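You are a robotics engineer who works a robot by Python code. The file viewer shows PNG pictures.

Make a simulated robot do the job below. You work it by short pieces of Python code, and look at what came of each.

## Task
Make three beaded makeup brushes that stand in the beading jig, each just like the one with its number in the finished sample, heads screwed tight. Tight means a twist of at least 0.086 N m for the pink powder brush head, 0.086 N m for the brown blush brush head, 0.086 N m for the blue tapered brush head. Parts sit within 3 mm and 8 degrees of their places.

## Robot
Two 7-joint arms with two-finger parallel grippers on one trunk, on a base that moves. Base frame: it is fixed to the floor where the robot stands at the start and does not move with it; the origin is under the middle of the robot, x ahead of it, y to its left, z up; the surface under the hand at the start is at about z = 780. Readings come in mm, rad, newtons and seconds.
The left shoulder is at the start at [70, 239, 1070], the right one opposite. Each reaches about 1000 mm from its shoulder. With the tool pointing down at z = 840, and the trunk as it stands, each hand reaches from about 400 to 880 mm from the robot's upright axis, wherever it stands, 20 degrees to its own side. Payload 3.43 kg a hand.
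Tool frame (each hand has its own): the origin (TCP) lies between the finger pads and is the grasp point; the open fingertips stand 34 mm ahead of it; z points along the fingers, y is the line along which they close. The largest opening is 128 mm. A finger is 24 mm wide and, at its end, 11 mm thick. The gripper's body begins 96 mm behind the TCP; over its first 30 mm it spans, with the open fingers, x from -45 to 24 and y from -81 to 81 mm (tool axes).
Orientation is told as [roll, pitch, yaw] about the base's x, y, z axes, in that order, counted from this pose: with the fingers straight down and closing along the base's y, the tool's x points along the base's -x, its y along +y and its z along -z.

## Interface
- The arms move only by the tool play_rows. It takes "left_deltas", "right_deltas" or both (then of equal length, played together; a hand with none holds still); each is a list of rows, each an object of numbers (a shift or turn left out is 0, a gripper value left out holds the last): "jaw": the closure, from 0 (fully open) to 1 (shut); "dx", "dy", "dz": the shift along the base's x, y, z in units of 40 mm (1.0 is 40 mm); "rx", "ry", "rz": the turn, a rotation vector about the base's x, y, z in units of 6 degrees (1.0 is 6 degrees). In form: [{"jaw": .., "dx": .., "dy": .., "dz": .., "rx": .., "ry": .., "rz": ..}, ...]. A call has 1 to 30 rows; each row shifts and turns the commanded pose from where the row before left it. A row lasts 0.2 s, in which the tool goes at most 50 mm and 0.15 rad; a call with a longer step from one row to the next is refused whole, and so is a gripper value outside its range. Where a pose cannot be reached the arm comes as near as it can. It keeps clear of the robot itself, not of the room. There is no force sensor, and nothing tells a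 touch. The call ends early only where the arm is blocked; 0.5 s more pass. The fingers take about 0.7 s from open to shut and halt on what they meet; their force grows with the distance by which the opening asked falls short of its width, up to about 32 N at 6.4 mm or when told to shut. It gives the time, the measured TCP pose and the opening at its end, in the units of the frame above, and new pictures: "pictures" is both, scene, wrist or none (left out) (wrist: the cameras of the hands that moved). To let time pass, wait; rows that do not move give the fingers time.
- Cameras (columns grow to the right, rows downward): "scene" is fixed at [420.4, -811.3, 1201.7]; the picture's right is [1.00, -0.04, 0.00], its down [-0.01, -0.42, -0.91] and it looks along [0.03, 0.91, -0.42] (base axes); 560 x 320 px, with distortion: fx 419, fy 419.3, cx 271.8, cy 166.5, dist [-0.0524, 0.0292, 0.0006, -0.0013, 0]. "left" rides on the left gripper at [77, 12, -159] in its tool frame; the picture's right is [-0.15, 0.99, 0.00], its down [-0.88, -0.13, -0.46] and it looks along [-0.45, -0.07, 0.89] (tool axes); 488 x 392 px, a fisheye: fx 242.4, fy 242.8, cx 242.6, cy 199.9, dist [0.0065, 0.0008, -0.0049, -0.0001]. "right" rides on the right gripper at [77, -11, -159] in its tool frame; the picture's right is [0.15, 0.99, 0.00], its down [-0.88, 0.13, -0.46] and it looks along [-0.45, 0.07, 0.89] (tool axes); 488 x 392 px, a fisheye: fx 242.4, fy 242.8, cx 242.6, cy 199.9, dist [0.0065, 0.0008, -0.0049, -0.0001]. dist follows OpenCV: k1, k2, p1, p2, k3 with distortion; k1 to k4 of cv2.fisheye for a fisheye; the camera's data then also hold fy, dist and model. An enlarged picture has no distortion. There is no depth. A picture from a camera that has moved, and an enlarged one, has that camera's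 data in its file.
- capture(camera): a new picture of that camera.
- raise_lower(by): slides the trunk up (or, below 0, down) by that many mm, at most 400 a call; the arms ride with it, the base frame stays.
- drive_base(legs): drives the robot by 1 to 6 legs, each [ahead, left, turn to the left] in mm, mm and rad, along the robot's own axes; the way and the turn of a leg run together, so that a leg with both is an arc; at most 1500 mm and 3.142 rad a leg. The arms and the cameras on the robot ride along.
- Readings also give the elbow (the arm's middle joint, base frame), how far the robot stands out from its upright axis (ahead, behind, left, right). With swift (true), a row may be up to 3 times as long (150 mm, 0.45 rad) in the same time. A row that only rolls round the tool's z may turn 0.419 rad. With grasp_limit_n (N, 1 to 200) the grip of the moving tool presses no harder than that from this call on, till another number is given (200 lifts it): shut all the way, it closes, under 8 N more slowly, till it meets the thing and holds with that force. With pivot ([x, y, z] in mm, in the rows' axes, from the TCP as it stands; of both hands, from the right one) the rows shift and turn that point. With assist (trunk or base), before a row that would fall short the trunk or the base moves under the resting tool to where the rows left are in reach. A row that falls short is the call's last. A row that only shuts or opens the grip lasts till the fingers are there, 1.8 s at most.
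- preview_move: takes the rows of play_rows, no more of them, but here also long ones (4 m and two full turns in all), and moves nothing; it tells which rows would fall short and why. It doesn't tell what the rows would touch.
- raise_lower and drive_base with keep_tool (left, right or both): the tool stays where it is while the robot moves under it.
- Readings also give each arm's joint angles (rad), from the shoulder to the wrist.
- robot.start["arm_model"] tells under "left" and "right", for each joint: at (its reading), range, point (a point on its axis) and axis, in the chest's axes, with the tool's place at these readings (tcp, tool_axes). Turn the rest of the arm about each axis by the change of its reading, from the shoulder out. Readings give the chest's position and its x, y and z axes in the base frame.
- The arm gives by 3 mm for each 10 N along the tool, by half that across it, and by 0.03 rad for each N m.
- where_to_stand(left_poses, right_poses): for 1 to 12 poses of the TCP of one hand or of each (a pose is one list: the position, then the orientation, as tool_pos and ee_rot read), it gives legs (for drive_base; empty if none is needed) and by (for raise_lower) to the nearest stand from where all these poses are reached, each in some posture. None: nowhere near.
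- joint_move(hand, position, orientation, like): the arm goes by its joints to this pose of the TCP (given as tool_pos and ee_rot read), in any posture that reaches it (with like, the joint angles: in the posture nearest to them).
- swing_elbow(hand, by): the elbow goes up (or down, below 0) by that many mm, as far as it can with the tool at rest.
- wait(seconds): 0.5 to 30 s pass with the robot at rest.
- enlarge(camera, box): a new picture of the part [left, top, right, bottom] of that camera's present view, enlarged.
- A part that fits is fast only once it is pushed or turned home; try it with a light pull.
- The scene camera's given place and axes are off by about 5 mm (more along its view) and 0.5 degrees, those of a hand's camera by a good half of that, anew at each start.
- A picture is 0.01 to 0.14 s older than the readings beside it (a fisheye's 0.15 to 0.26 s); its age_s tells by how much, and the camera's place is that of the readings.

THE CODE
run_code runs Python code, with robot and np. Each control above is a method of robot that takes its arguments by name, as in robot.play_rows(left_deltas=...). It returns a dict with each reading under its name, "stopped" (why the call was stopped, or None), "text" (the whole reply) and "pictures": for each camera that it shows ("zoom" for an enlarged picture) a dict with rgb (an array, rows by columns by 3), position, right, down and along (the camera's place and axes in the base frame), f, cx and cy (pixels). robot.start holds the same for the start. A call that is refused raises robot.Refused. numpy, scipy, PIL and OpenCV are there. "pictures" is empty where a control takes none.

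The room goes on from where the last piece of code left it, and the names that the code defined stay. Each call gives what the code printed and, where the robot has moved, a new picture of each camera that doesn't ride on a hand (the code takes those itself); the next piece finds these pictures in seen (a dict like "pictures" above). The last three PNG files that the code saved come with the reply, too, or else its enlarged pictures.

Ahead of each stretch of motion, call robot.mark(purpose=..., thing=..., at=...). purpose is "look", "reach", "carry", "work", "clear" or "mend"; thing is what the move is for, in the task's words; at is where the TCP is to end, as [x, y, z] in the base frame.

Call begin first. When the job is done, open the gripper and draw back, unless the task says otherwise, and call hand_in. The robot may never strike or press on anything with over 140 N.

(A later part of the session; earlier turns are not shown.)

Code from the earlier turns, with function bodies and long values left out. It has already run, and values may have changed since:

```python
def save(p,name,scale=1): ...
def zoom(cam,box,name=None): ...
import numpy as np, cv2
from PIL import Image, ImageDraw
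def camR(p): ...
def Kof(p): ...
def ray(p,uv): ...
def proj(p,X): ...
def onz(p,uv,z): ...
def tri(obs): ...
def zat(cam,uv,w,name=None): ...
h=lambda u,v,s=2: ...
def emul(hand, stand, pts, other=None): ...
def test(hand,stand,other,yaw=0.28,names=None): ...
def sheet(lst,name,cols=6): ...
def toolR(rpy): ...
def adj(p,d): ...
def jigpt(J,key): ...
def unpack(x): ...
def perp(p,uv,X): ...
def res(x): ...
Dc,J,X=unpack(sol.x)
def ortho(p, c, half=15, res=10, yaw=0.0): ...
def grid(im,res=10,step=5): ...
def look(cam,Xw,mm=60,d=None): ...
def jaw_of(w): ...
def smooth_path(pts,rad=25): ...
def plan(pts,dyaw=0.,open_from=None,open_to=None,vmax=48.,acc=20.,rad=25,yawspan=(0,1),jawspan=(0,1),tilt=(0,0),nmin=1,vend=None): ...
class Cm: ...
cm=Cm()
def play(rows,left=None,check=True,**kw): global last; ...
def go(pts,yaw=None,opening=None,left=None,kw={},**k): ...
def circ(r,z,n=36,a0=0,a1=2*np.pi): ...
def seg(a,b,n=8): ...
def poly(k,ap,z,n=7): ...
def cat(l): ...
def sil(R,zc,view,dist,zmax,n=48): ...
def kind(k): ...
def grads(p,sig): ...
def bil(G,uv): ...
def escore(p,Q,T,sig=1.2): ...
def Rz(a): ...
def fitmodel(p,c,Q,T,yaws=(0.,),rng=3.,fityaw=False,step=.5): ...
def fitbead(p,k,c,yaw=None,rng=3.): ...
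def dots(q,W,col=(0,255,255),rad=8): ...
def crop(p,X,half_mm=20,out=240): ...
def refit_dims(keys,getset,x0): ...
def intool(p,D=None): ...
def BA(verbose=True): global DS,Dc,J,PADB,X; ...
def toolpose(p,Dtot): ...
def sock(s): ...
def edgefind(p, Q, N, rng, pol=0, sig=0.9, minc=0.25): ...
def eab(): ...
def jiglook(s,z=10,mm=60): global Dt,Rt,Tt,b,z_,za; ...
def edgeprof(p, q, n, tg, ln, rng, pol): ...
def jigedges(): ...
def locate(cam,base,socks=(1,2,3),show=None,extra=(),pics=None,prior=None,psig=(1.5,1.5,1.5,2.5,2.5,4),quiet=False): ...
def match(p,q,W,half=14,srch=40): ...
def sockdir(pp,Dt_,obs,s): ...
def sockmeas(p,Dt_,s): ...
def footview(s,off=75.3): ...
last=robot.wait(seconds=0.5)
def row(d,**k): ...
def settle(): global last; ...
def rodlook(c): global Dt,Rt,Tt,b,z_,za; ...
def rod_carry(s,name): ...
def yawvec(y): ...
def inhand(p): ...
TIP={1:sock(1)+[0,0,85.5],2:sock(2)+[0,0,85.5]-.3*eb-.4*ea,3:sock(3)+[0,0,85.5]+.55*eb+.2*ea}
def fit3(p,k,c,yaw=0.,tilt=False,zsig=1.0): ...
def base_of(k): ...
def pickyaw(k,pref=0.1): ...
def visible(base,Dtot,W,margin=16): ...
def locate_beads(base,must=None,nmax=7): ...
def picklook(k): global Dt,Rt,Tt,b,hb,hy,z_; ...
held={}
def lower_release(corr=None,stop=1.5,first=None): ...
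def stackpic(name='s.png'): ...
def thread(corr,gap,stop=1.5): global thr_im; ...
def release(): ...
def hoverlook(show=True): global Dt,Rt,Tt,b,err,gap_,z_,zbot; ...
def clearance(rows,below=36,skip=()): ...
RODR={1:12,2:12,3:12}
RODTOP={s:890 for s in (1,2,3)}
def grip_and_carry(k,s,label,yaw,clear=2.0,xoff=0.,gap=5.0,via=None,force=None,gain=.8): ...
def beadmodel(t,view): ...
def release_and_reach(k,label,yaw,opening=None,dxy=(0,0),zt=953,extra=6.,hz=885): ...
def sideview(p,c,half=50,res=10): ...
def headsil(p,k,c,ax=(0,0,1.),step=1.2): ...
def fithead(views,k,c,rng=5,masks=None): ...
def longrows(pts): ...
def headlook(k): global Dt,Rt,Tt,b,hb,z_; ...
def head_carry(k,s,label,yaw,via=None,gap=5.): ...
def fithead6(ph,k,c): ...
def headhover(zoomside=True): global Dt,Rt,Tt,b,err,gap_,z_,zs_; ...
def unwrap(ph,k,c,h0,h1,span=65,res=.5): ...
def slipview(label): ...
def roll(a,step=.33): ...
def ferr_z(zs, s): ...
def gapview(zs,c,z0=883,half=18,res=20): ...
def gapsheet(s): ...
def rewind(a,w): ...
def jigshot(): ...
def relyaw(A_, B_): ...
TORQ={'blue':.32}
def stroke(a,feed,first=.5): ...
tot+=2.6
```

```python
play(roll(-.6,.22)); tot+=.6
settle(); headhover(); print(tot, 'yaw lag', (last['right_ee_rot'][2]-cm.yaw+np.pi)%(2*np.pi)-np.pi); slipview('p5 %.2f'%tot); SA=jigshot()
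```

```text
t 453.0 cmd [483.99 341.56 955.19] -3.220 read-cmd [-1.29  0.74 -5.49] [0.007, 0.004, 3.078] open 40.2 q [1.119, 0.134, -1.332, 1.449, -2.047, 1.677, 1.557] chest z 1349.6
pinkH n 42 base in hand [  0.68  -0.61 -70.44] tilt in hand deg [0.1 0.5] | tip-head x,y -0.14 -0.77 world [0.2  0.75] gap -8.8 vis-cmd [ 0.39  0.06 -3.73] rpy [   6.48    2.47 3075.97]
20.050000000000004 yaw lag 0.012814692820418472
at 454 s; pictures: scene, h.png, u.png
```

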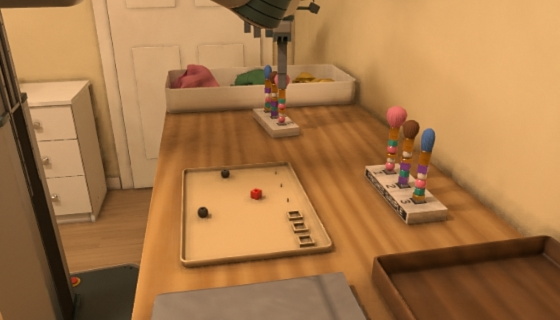

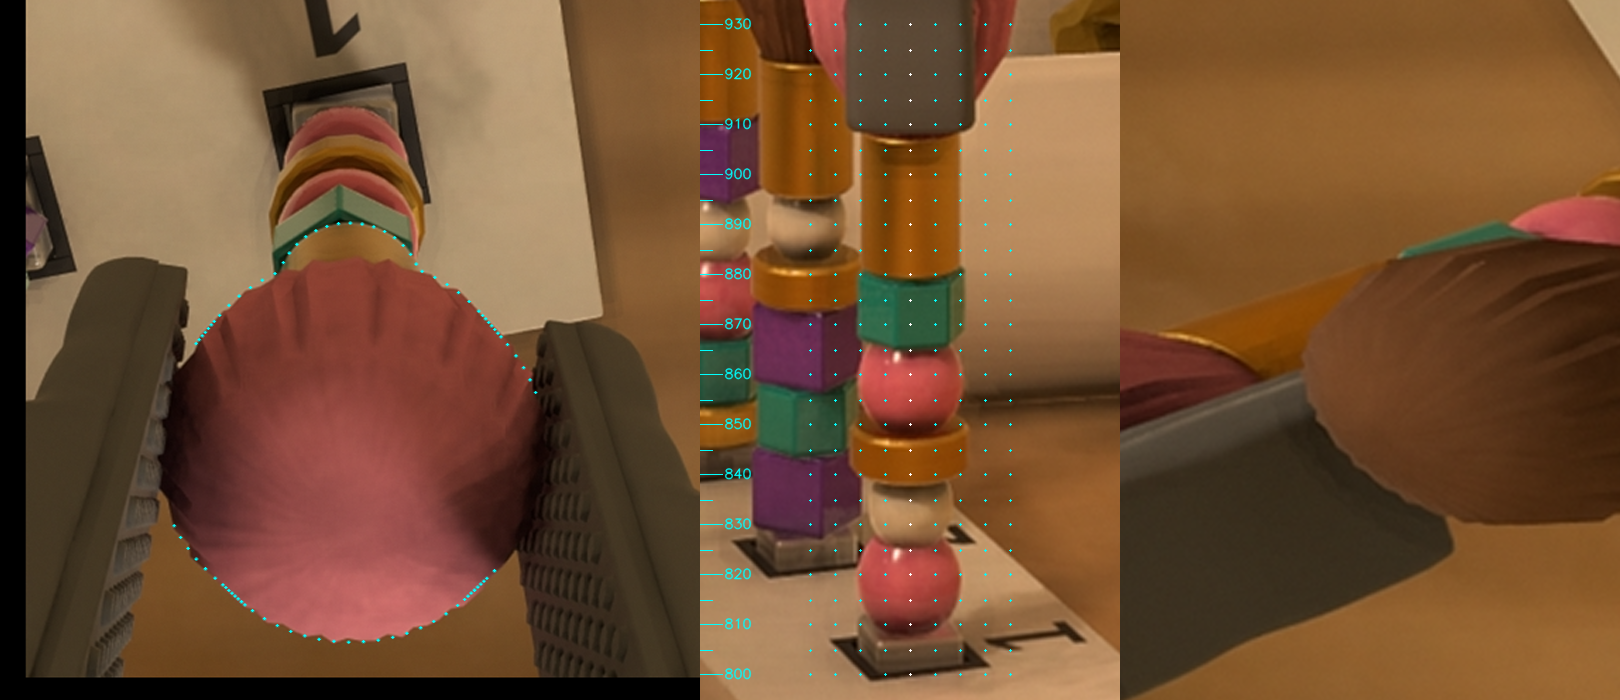

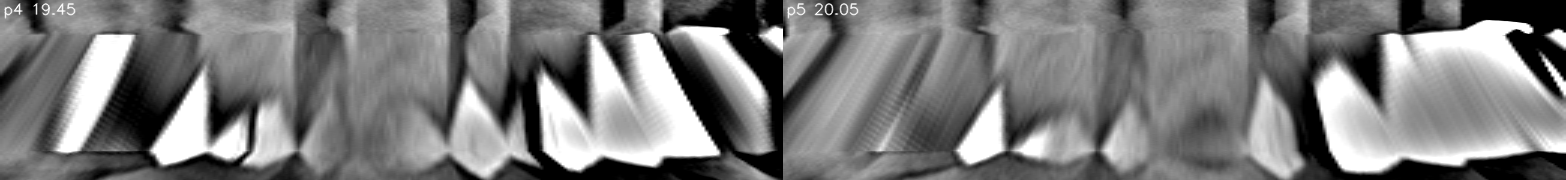

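```python
y0=last['right_ee_rot'][2]
robot.mark(purpose='clear',thing='pink powder brush head',at=[440.,260.,1060.])
play([dict(jaw=jaw_of(51))]); settle(); SB=jigshot(); r=relyaw(SA,SB); print('torque',abs(r)/30,'reading',(last['right_ee_rot'][2]-y0)*1000)
headhover(); print(ferr_z(zs_,1))
```

```text
t 454.4 cmd [483.99 341.56 955.19] -3.220 read-cmd [ 0.61 -0.66 -5.19] [0.003, 0.002, 3.068] open 51.4 q [1.117, 0.136, -1.328, 1.447, -2.047, 1.674, 1.562] chest z 1349.6
n 44 med 0.015 hand yaw change mrad -7.92 [-0.4  -0.81  7.92  0.9  -1.97 -7.25]
torque 0.2639001442250995 reading -6.000000000000227
pinkH n 40 base in hand [  1.08  -0.58 -70.62] tilt in hand deg [1. 1.] | tip-head x,y -0.06 -0.55 world [0.1  0.54] gap -9.8 vis-cmd [ 0.95 -0.29 -4.57] rpy [  -1.3     1.11 3068.12]
(np.float64(908.65), np.float64(882.1))
at 455 s; pictures: scene, h.png
```

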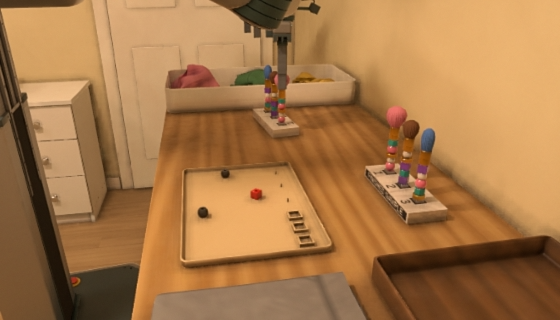

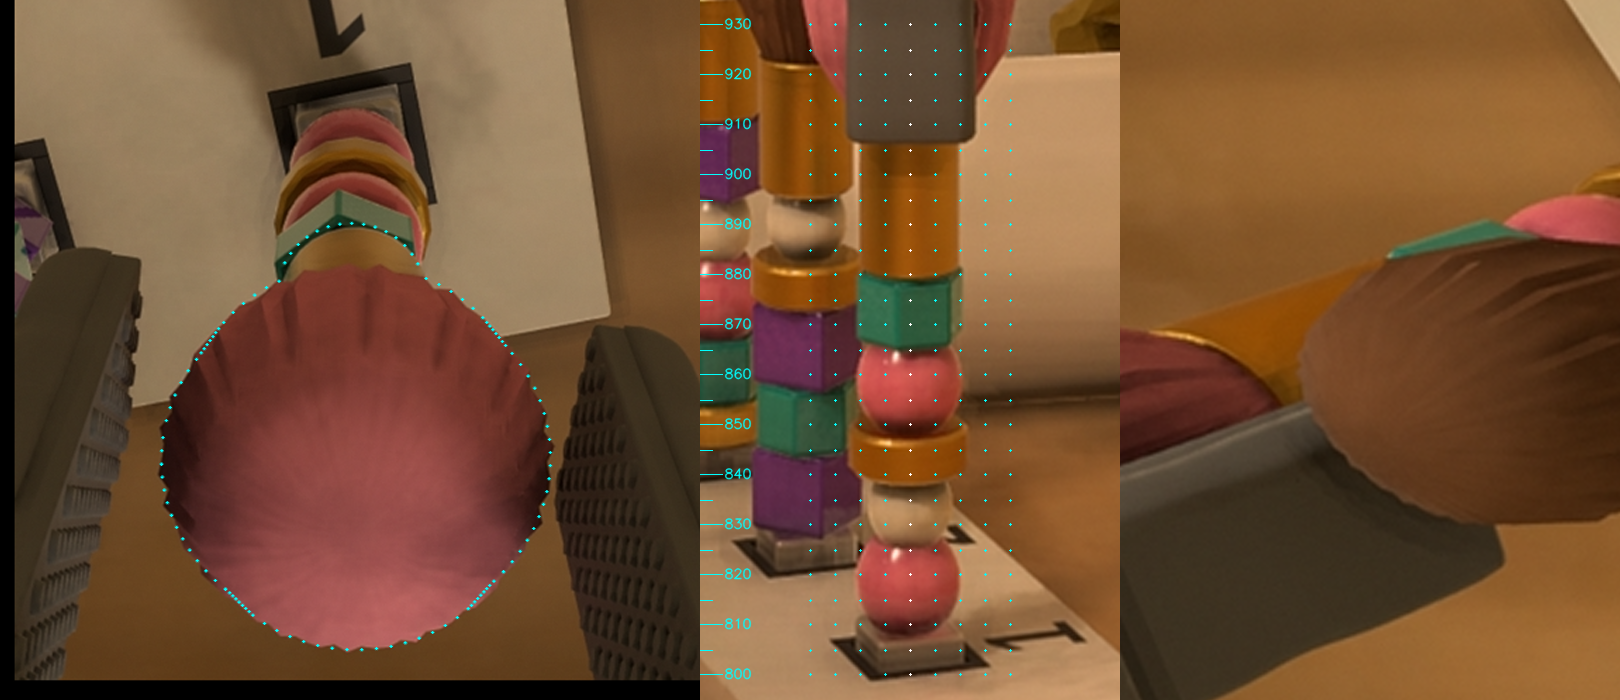

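```python
TORQ['pink']=.26; RODTOP[1]=954; RODR[1]=22; held.clear()
T=np.array([440.,260.,1060.])
rows=plan([cm.p,[cm.p[0],cm.p[1],1040],T],0.,51,128,rad=30,jawspan=(.42,1.),acc=16,vmax=40)
print(len(rows),clearance(rows,skip=['rod1']))
play(rows); settle()
ims=[]
for c in (np.r_[TIP[2][:2],875],np.array([713.9,-52.8,875])):
    zz=adj(look('scene',c,110),Dc['scene']); ims.append(crop(zz,c,105,800)['rgb'])
Image.fromarray(np.hstack(ims)).save('a.png')
b=robot.capture(camera='right')['pictures']['right']; b2=robot.capture(camera='left')['pictures']['left']
Image.fromarray(np.hstack([cv2.resize(x['rgb'],(854,686),interpolation=cv2.INTER_CUBIC) for x in (b,b2)])).save('b.png')
```

```text
7 {'rod2': 6}
t 456.7 cmd [ 440.  260. 1060.] -3.220 read-cmd [ 0.  -1.1 -5.8] [0.005, 0.002, 3.068] open 128.0 q [1.304, 0.347, -1.384, 1.864, -1.792, 1.735, 1.806] chest z 1349.4
at 457 s; pictures: scene, a.png, b.png
```

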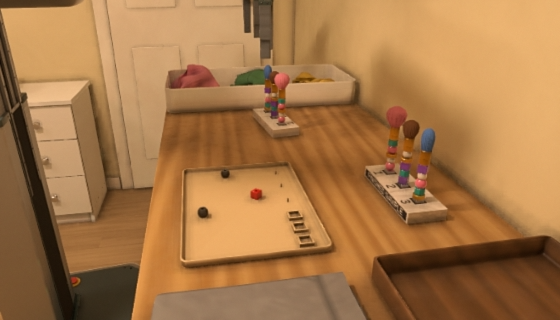

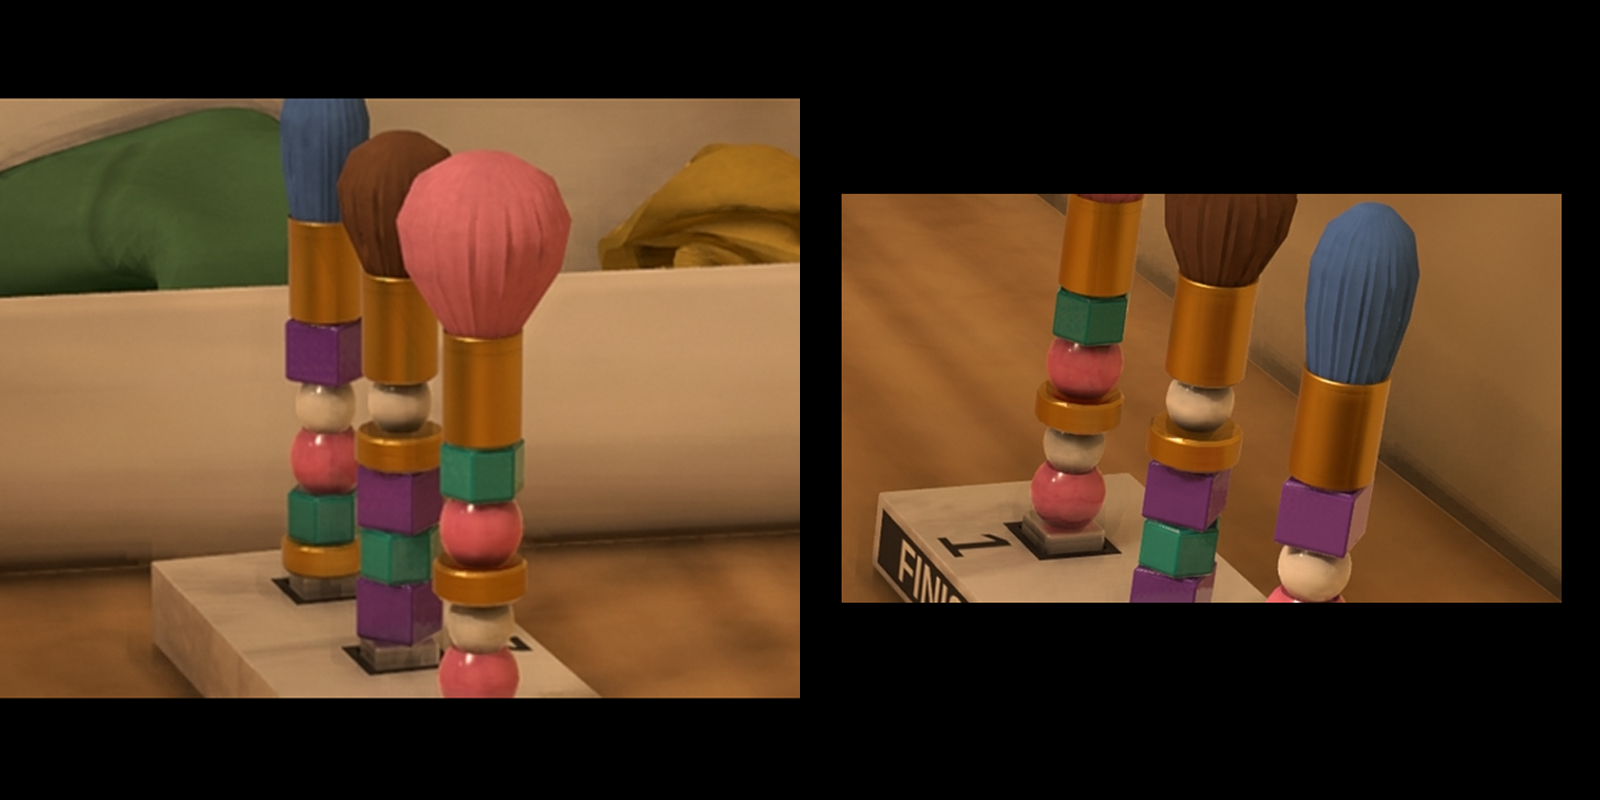

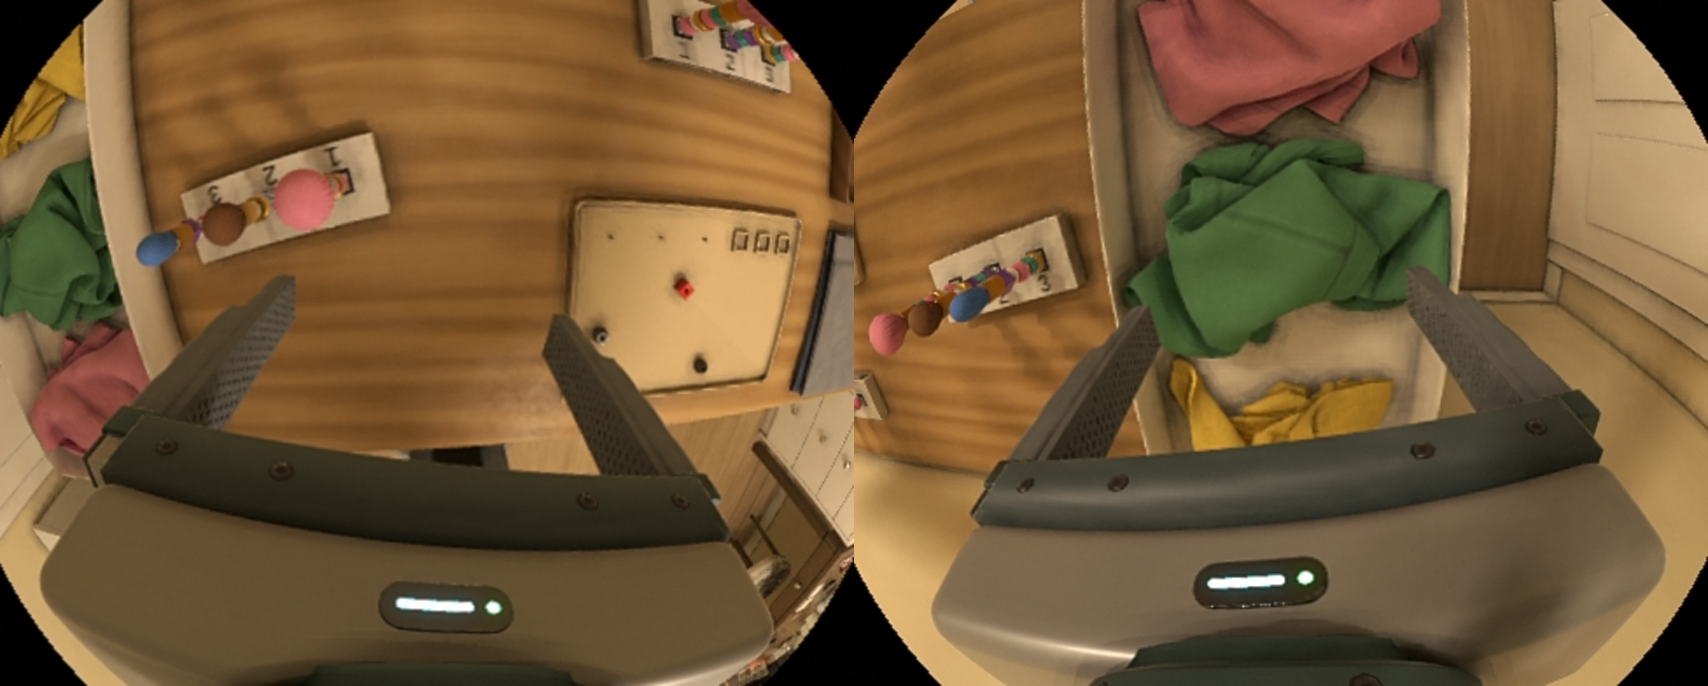

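```python
ims=[]; S={1:(704.4,11.5),2:(713.9,-52.8),3:(723.3,-117.1)}
for s in (1,2,3):
    for nm,c in (('jig',TIP[s][:2]),('sample',np.array(S[s]))):
        c3=np.r_[c,880]; zz=adj(look('scene',c3,170),Dc['scene']); im=sideview(zz,c3,82,5)[:,:].copy(); 
        h_,w_=im.shape[:2]; im=np.ascontiguousarray(np.hstack([im[:,:55],im[:,w_//2-115:w_//2+115]])); cv2.putText(im,'%s %d'%(nm,s),(70,20),0,.7,(255,255,255),2); ims.append(im)
    zq=adj(look('scene',TIP[s]+[0,0,5],50),Dc['scene']); print(s,ferr_z(zq,s))
Image.fromarray(np.hstack(ims)).save('a.png')
```

```text
1 (np.float64(909.4), np.float64(882.05))
2 (np.float64(909.7), np.float64(881.7))
3 (np.float64(909.35), np.float64(881.15))
at 457 s; pictures: a.png
```

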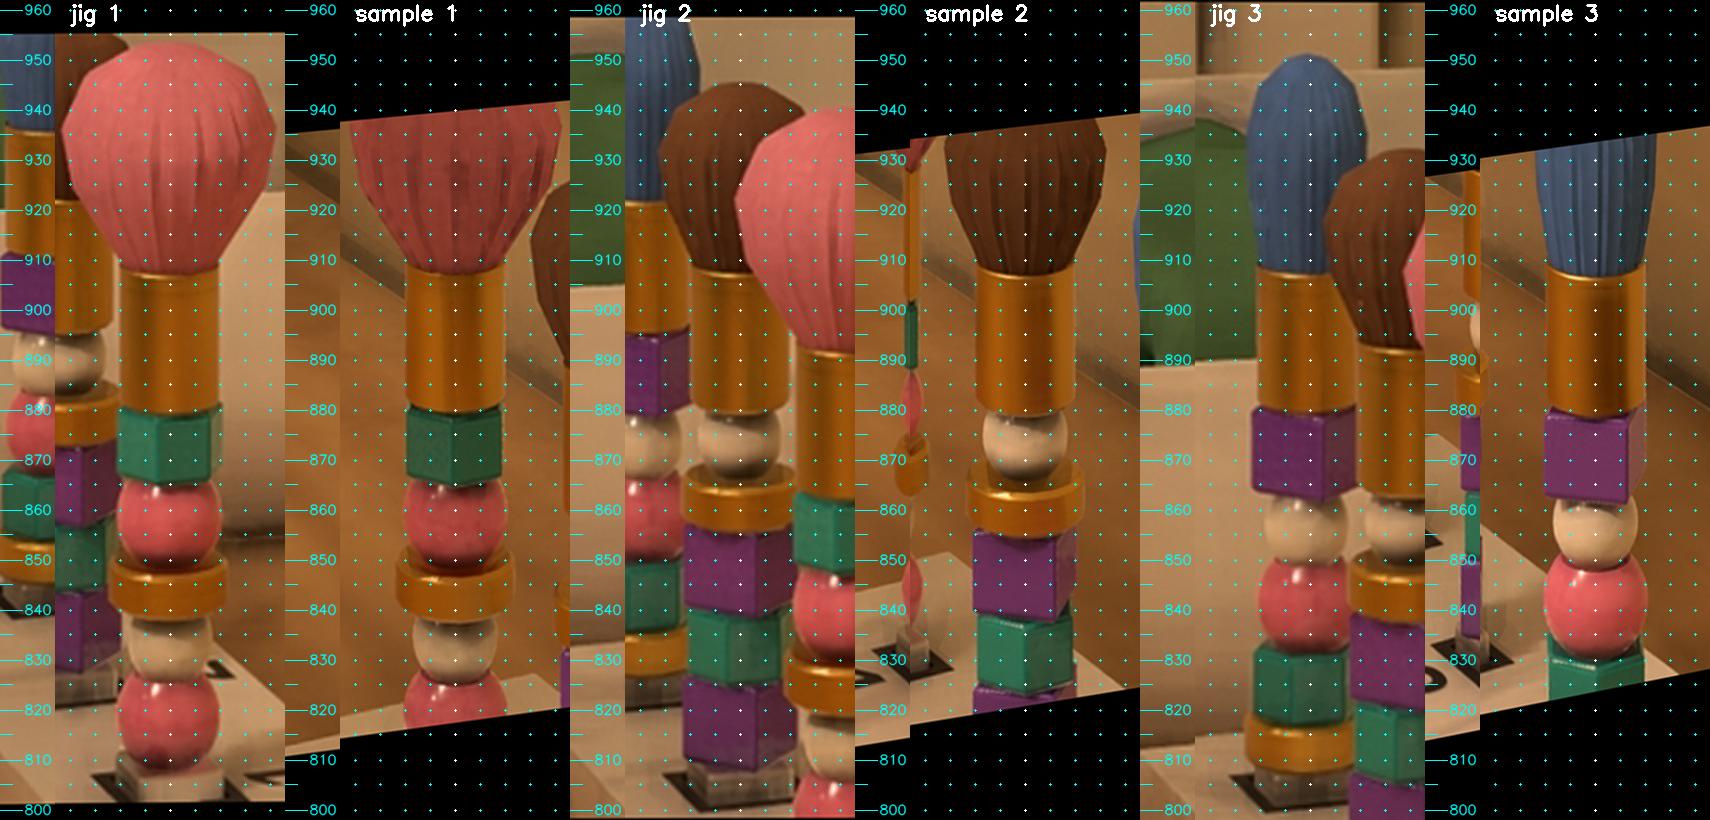

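Request:
hand_in()

```text
Handed in.
```

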